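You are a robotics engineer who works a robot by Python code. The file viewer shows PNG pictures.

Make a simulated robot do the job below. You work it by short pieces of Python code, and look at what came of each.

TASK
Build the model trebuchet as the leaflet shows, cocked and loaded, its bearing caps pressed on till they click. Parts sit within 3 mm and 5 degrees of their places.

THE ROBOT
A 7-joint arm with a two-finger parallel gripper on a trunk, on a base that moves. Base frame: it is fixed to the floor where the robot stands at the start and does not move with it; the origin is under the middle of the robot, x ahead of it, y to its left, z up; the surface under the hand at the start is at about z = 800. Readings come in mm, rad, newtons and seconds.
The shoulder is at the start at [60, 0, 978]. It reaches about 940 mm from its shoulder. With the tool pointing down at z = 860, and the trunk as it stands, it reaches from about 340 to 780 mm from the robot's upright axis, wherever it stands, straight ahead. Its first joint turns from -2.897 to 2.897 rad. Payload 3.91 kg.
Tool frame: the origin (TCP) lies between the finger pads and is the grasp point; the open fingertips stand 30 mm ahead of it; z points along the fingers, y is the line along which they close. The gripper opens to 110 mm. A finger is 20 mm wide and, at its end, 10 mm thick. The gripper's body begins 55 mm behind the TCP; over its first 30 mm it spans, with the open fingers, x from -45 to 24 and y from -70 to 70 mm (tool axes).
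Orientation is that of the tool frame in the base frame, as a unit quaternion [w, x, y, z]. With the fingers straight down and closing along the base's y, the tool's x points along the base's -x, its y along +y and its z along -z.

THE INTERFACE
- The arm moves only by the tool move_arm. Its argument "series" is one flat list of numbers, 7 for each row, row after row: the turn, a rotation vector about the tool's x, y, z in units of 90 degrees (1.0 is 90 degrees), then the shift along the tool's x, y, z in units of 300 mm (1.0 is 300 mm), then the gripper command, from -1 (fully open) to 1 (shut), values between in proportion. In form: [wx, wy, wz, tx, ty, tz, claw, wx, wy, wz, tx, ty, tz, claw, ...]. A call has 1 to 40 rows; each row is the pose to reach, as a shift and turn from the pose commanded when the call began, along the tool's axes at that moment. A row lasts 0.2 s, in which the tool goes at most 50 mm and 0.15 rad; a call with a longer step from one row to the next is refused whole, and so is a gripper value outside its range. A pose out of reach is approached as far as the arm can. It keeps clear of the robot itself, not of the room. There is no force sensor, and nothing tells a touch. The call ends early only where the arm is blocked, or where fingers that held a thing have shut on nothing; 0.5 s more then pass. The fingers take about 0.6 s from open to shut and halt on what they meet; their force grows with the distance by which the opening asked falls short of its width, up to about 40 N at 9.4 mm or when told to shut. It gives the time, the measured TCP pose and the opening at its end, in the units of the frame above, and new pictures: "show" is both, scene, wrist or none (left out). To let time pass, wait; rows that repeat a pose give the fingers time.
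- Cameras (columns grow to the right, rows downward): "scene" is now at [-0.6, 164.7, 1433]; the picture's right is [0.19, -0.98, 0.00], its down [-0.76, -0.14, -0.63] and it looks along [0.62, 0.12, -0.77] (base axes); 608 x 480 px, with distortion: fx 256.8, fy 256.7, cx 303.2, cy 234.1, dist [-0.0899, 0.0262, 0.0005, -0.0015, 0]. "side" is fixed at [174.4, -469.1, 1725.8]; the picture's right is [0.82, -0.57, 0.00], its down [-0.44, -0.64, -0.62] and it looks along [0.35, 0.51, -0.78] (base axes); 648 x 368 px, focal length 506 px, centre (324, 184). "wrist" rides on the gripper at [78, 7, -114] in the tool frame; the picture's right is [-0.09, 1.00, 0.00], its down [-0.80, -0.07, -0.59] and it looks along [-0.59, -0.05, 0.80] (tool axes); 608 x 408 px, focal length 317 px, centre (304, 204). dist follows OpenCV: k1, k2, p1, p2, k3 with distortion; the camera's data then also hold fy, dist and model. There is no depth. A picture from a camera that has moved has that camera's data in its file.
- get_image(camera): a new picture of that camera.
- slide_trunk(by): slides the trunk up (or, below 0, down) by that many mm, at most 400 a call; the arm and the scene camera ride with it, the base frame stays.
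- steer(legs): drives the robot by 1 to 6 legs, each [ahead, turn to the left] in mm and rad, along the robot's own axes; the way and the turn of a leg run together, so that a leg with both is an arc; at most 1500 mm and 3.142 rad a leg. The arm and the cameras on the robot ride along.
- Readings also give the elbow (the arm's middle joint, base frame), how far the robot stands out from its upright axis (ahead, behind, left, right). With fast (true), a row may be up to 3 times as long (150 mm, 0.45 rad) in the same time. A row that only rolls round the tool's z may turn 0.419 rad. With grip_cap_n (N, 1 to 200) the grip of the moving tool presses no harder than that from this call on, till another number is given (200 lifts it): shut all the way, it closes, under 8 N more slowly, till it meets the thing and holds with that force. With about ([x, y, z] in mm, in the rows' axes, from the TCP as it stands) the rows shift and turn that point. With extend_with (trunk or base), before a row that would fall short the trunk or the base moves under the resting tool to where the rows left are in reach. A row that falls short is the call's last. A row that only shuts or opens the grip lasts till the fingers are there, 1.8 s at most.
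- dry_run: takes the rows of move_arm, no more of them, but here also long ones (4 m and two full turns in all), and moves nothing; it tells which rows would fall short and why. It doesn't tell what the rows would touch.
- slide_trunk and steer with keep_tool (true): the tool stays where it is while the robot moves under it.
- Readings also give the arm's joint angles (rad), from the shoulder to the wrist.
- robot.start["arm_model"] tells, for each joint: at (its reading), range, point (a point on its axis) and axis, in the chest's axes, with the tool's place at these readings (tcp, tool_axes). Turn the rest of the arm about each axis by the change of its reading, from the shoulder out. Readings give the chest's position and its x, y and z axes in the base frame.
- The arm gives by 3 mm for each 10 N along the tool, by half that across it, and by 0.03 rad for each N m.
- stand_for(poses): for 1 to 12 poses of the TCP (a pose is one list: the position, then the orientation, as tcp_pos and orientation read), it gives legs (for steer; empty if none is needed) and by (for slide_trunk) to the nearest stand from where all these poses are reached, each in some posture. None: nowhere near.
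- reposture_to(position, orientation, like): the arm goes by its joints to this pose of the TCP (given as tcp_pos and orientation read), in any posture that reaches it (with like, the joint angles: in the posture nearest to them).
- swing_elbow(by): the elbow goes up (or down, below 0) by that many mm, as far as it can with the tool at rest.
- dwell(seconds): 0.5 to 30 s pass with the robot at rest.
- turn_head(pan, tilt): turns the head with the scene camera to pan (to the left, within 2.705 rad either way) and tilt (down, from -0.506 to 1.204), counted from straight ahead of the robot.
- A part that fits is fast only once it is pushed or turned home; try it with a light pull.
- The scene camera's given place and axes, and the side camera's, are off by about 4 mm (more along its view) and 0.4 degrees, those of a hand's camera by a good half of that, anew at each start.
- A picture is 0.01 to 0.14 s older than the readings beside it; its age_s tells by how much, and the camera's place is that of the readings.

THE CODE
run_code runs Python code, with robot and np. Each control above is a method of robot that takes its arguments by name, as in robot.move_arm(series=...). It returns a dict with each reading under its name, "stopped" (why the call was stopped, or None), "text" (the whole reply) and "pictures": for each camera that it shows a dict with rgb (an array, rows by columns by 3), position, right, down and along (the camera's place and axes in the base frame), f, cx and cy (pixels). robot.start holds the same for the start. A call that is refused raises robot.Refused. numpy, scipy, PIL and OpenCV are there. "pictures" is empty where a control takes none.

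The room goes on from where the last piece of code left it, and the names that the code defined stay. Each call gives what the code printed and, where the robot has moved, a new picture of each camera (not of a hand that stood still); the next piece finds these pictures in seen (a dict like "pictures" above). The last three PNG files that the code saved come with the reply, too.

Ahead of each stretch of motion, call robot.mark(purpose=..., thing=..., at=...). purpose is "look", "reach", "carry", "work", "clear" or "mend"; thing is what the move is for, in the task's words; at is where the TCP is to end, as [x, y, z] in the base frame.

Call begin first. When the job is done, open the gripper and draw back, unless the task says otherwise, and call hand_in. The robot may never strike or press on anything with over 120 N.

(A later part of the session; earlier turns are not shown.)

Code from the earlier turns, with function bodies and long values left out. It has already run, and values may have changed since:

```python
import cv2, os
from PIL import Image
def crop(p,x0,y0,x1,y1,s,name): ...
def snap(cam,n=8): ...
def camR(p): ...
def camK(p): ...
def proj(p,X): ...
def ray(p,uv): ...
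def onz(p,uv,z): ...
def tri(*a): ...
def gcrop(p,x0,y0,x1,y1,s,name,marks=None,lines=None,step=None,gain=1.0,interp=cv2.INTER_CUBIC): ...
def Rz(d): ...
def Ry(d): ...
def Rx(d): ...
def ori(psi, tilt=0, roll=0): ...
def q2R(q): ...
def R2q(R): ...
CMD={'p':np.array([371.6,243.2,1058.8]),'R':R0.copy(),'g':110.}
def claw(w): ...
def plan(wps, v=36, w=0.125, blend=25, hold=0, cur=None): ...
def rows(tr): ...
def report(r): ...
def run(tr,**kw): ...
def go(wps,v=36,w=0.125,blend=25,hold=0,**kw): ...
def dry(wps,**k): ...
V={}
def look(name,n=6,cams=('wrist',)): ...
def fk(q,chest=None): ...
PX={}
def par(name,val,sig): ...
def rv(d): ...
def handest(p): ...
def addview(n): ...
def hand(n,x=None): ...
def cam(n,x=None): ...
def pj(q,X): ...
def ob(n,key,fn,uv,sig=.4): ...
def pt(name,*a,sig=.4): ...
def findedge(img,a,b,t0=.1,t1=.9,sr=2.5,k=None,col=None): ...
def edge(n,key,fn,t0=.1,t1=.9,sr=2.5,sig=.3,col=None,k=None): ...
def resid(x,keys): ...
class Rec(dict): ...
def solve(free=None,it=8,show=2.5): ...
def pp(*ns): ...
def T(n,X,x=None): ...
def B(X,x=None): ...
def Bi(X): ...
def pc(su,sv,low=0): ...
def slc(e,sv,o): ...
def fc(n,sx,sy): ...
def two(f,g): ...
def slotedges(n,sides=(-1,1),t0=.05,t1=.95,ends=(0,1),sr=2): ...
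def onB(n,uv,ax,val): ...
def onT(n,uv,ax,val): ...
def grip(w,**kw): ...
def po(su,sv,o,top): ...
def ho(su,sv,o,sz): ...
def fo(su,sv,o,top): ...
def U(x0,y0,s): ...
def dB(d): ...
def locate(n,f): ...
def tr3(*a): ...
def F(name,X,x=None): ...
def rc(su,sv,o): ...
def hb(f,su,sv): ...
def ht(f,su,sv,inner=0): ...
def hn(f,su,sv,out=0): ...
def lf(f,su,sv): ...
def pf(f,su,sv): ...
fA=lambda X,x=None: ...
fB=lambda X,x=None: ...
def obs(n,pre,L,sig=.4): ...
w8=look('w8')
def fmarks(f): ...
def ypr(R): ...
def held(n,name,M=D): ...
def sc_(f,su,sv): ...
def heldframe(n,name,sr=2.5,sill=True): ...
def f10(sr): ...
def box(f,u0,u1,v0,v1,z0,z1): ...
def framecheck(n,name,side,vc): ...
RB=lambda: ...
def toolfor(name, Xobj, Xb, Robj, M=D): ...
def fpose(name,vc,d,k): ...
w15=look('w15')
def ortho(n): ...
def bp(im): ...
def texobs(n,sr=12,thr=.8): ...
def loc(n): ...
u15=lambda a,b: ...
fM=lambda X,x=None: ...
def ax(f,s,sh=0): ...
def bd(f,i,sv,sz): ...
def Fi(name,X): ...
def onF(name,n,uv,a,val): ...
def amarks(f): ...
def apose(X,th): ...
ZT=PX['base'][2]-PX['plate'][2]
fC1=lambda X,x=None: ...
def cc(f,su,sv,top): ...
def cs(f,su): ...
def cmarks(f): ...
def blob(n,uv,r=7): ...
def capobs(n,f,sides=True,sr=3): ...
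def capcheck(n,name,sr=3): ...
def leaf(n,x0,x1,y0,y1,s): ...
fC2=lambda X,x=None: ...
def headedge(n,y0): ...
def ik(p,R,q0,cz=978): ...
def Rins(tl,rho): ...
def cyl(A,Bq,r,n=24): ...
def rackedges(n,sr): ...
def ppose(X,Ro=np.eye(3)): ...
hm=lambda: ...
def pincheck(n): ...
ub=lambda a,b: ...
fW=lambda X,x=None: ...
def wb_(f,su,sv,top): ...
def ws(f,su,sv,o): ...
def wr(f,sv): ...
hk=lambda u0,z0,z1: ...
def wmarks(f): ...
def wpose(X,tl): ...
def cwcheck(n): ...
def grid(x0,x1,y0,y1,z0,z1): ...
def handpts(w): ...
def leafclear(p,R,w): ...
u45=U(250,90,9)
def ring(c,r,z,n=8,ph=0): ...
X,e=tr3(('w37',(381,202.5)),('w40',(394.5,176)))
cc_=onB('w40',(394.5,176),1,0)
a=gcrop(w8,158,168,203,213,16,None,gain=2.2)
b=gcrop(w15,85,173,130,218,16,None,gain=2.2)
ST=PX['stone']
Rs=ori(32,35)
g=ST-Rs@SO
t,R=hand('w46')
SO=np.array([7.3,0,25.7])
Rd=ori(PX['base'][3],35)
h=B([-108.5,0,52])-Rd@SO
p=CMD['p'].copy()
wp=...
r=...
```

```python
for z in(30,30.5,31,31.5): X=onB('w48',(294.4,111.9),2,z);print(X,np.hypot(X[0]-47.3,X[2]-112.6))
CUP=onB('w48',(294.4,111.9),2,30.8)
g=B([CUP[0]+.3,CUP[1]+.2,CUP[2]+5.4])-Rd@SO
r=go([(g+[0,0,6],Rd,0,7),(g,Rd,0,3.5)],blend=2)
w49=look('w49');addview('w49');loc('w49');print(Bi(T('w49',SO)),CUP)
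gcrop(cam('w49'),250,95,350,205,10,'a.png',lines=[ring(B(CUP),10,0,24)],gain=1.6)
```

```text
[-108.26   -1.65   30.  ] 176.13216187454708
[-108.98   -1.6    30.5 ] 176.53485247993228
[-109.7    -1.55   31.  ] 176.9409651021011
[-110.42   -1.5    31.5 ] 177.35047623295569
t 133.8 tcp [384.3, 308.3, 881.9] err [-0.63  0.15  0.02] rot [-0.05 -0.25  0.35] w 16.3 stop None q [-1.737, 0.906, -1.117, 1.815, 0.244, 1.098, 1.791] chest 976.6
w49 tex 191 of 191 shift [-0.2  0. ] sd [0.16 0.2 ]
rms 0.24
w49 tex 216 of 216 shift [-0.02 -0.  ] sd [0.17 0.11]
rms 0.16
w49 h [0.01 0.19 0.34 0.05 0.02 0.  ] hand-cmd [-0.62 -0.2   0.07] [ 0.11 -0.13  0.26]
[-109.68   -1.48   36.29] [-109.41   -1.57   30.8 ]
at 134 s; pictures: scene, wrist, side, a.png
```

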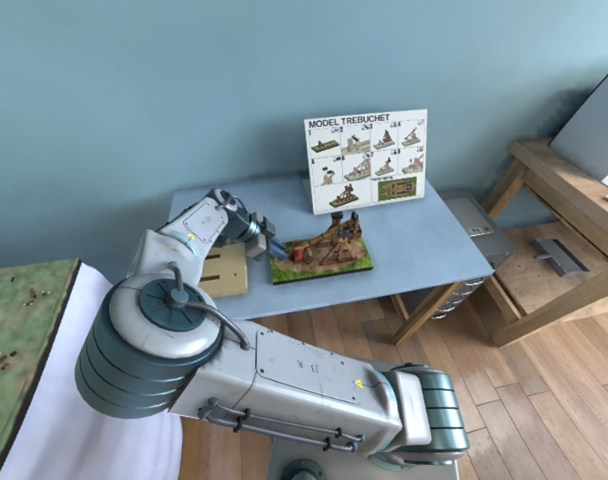

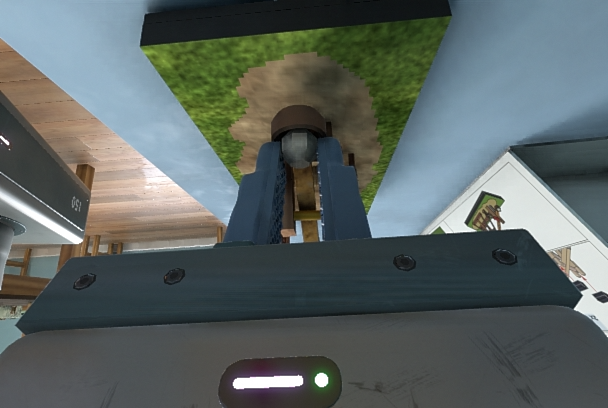

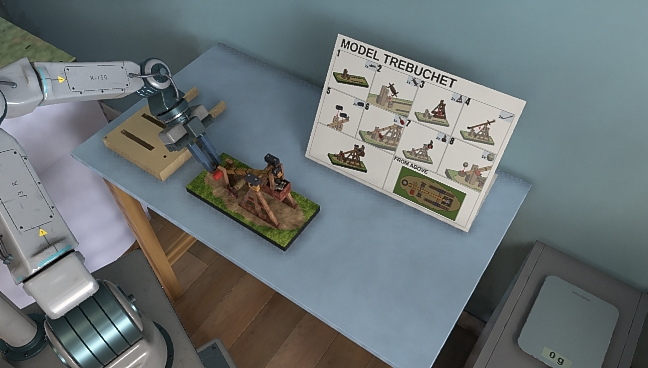

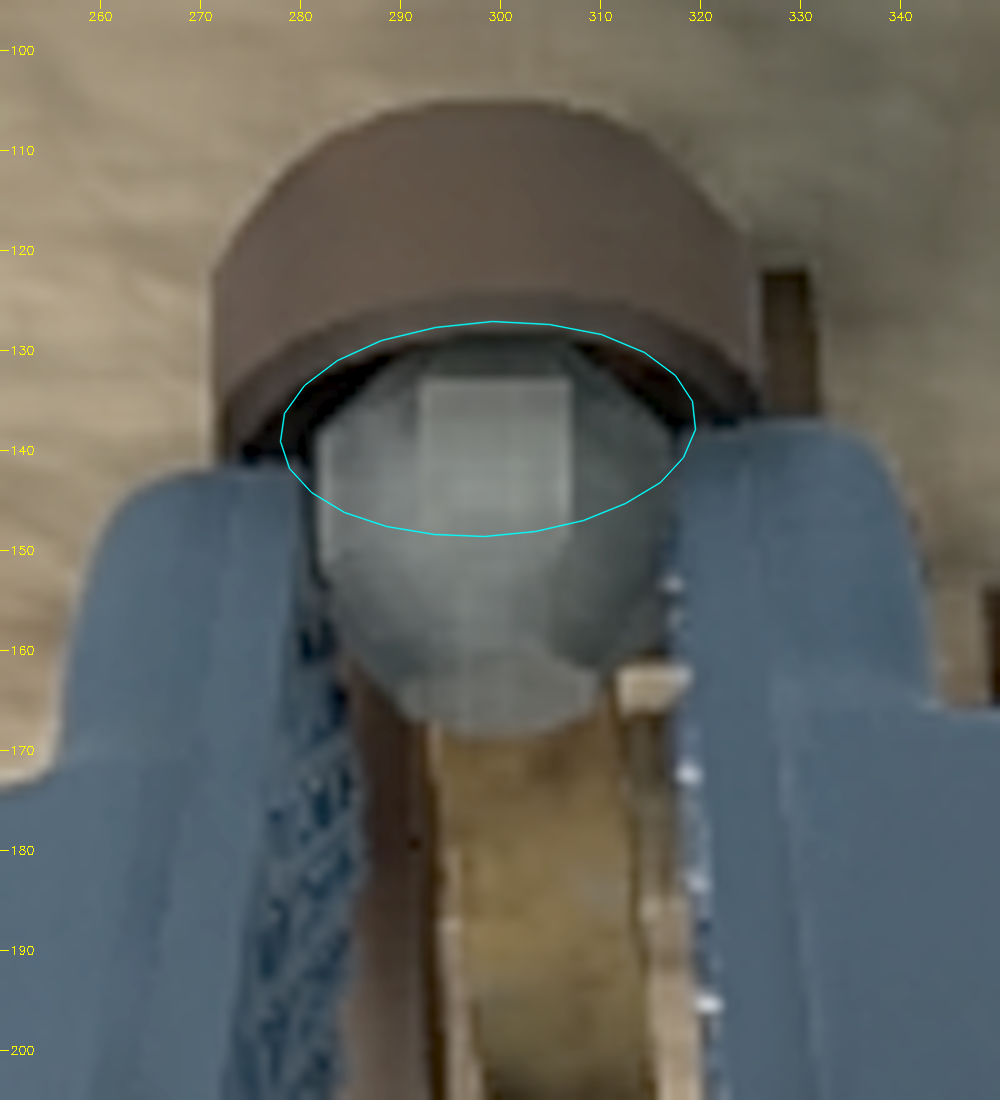

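```python
p=CMD['p'].copy();e=p-60*Rd[:,2]+dB([-45,0,25])
robot.mark(purpose='clear',thing='stone',at=list(e))
r=grip(24)
r=go([(p-22*Rd[:,2],Rd,26,12),(p-60*Rd[:,2],Rd,60,25),(e,Rd,110,25)],blend=12)
w50=look('w50',cams=('wrist','side','scene'));addview('w50');loc('w50')
gcrop(cam('w50'),210,60,400,250,7,'a.png',gain=1.5)
gcrop(V['w50_side'],185,140,325,255,10,'b.png',gain=1.3)
gcrop(V['w50_scene'],260,195,385,290,10,'c.png',gain=1.3)
```

```text
t 134.4 tcp [384.4, 308.6, 881.5] err [-0.53  0.45 -0.38] rot [-0.05 -0.25  0.35] w 23.9 stop None q [-1.737, 0.908, -1.117, 1.813, 0.246, 1.098, 1.791] chest 976.6
t 136.2 tcp [356.8, 381.9, 956.8] err [ 0.11 -0.47  0.77] rot [-0.01 -0.19 -0.03] w 109.6 stop None q [-1.785, 0.874, -1.147, 1.562, 0.211, 1.388, 1.868] chest 976.6
w50 tex 210 of 213 shift [-0.07 -0.  ] sd [0.2  0.16]
rms 0.14
w50 tex 244 of 246 shift [-0.04 -0.01] sd [0.16 0.12]
rms 0.11
w50 h [-0.11  0.17  0.24  0.    0.02  0.06] hand-cmd [ 0.93 -0.17  1.02] [ 0.23 -0.01  0.06]
at 136 s; pictures: scene, wrist, side, a.png, b.png, c.png
```

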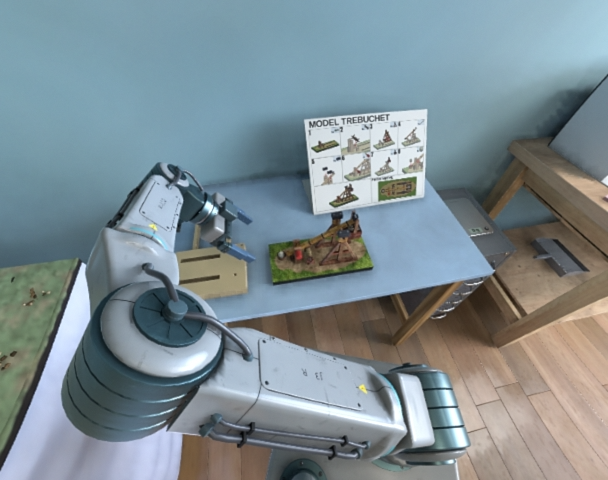

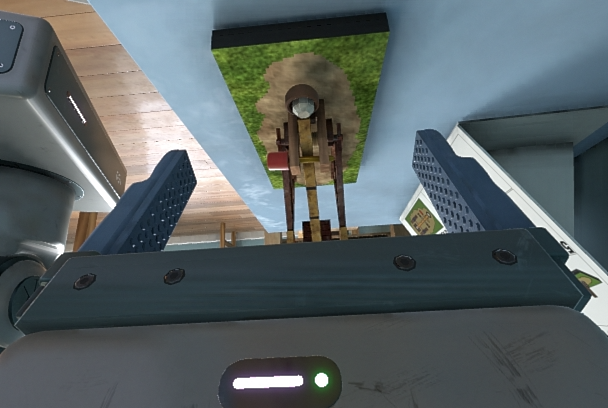

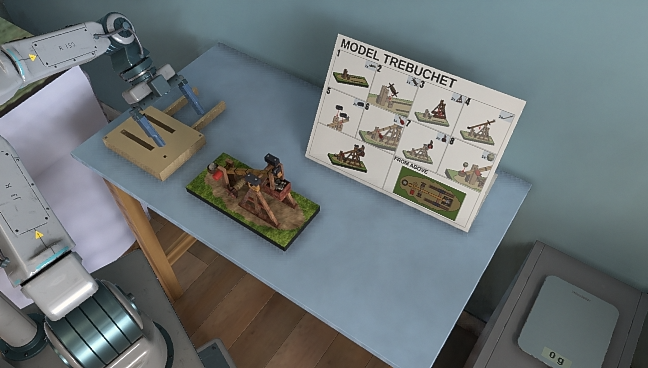

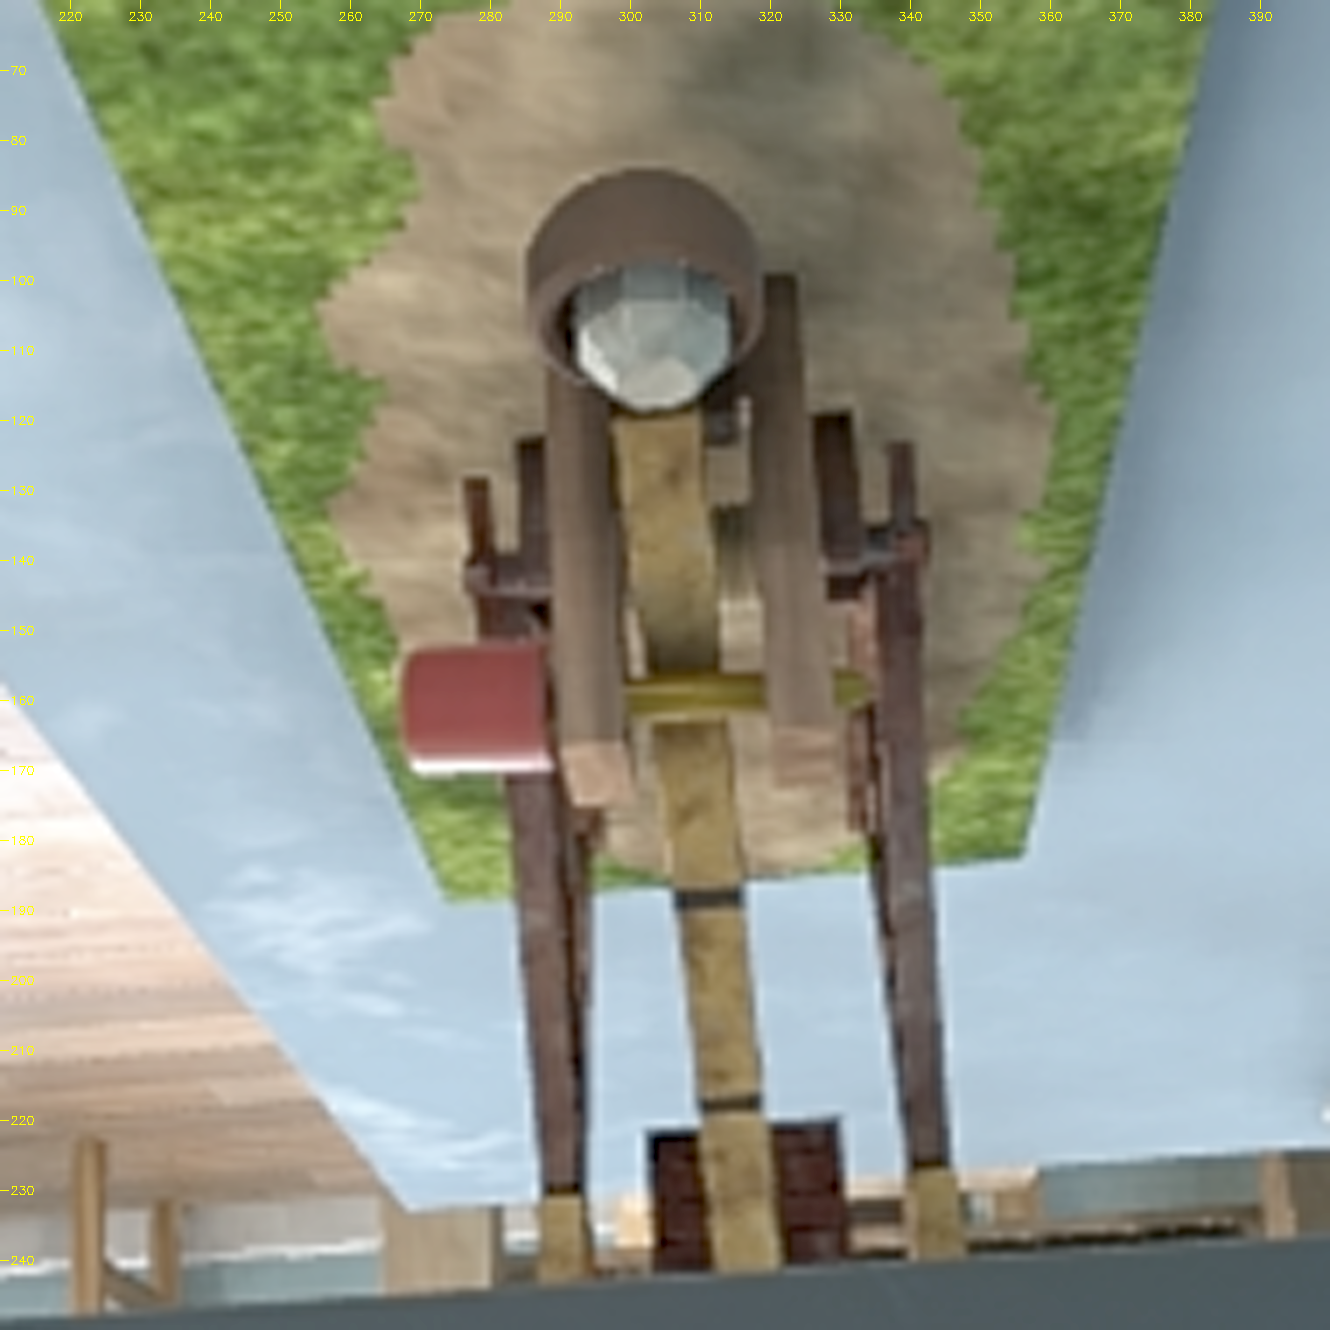

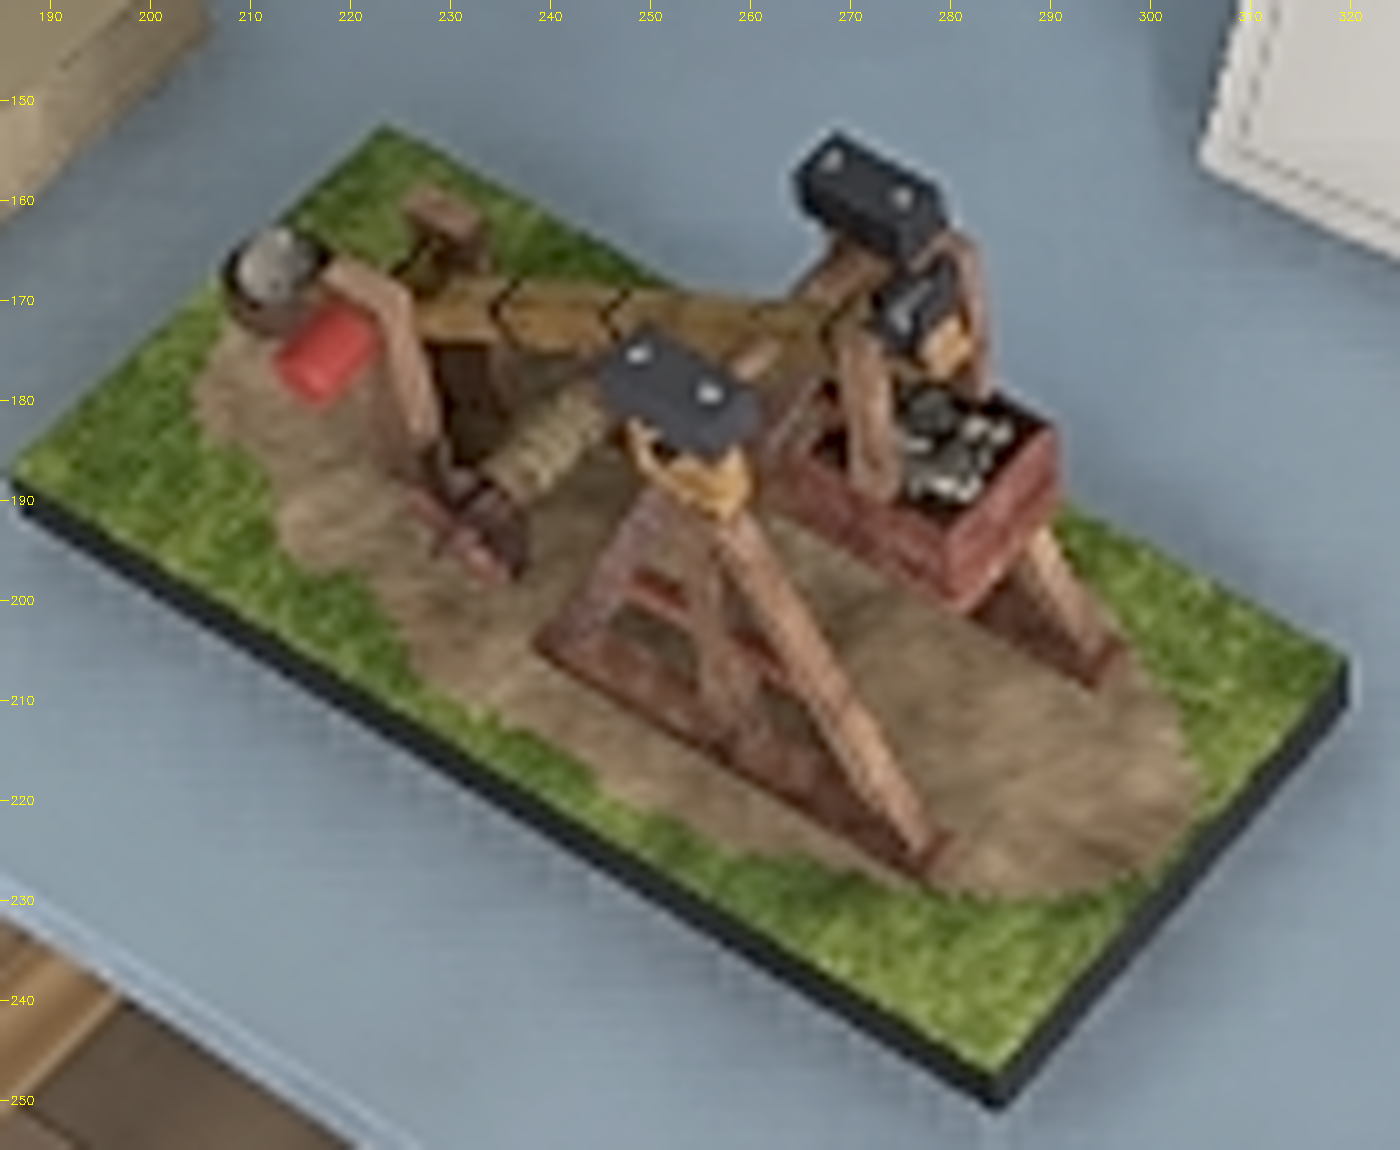

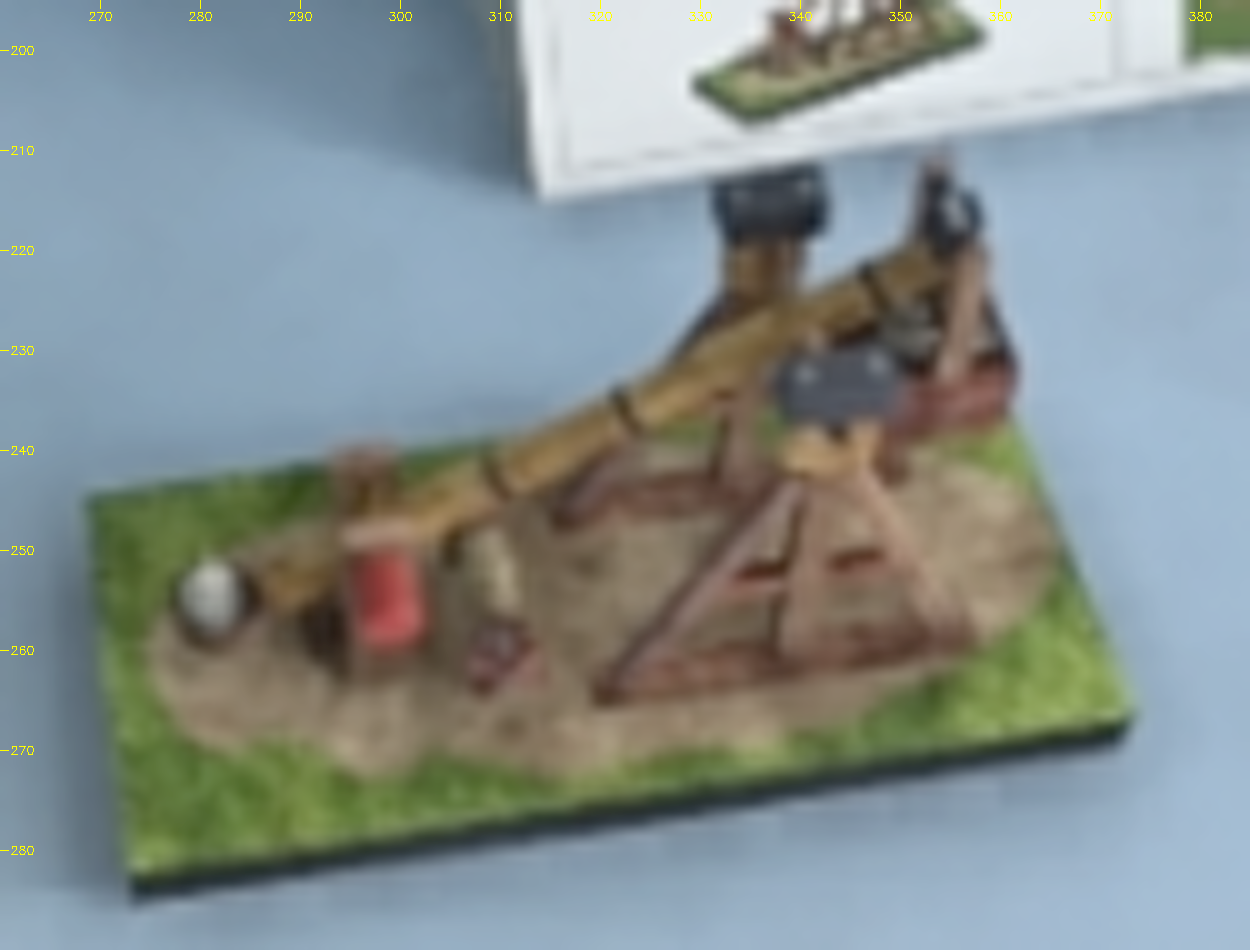

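```python
u50=U(210,60,7);us2=U(185,140,10)
X,e=tr3(('w50',u50(657,382)),('w50_side',us2(272,253)));print('stone top',Bi(X),e,onB('w50',u50(657,382),0,-109.4))
print('knob front',onB('w50',u50(549,707),0,-64.9),'tip',onB('w50',u50(878,688),0,-64.9))
print('winch',onB('w50',u50(481,572),0,-32.4),onB('w50',u50(908,541),0,-32.4))
print('box',onB('w50',u50(646,1131),0,64.7),onB('w50',u50(842,1116),0,64.7))
for uv in[(637,353),(710,392),(834,158),(904,194)]: print('stud',onB('w50_side',us2(*uv),2,132.1))
L=leaf('w42',50,170,5,95,12).copy()
A=np.array([[3.67,-1.754,0],[-.758,-1.5,-3.705]])
for X in([-109.4,-1,39],[-64.9,-27,56.5],[-32.4,-31,18.4],[47.4,31,125.8],[47.4,-31,125.8],[104.3,-17.8,78.5],[104.3,-17.8,104.5]):
    cv2.drawMarker(L,tuple(int(a) for a in A@X+[715,748]),(0,255,255),cv2.MARKER_CROSS,21,2)
Image.fromarray(L).save('a.png')
s1=robot.get_image(camera='wrist')['pictures']['wrist']['rgb'].astype(float);print(np.abs(cv2.blur(s1-w50['rgbf'],(3,3))).max())
```

```text
stone top [-108.23   -1.94   38.31] [array([-1.1, -0.4]), array([ 0.3, -0.3])] [-109.4    -1.09   39.53]
knob front [-64.9  -19.12  56.21] tip [-64.9   23.01  57.29]
winch [-32.4  -31.61  16.99] [-32.4   31.5   17.81]
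box [ 64.7  -17.66  77.53] [64.7  17.74 77.33]
stud [ 38.67 -32.31 132.1 ]
stud [ 57.06 -31.85 132.1 ]
stud [ 38.47  30.74 132.1 ]
stud [ 56.44  31.1  132.1 ]
14.370371500651041
at 136 s; pictures: a.png
```

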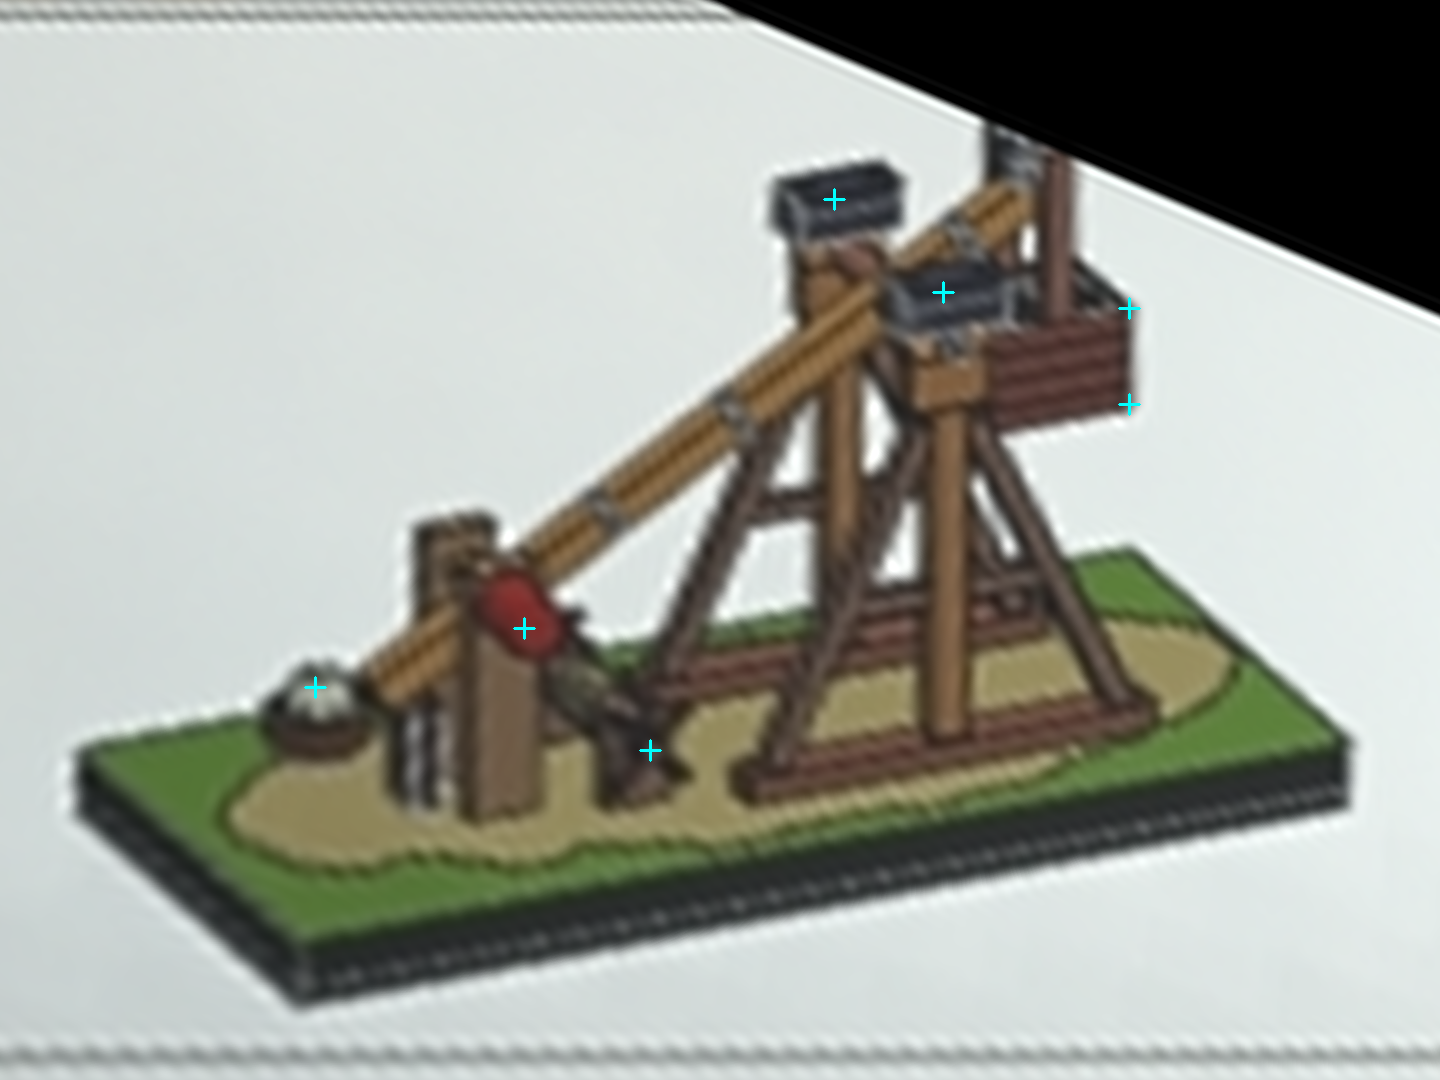

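Request:
hand_in()

```text
Handed in.
```

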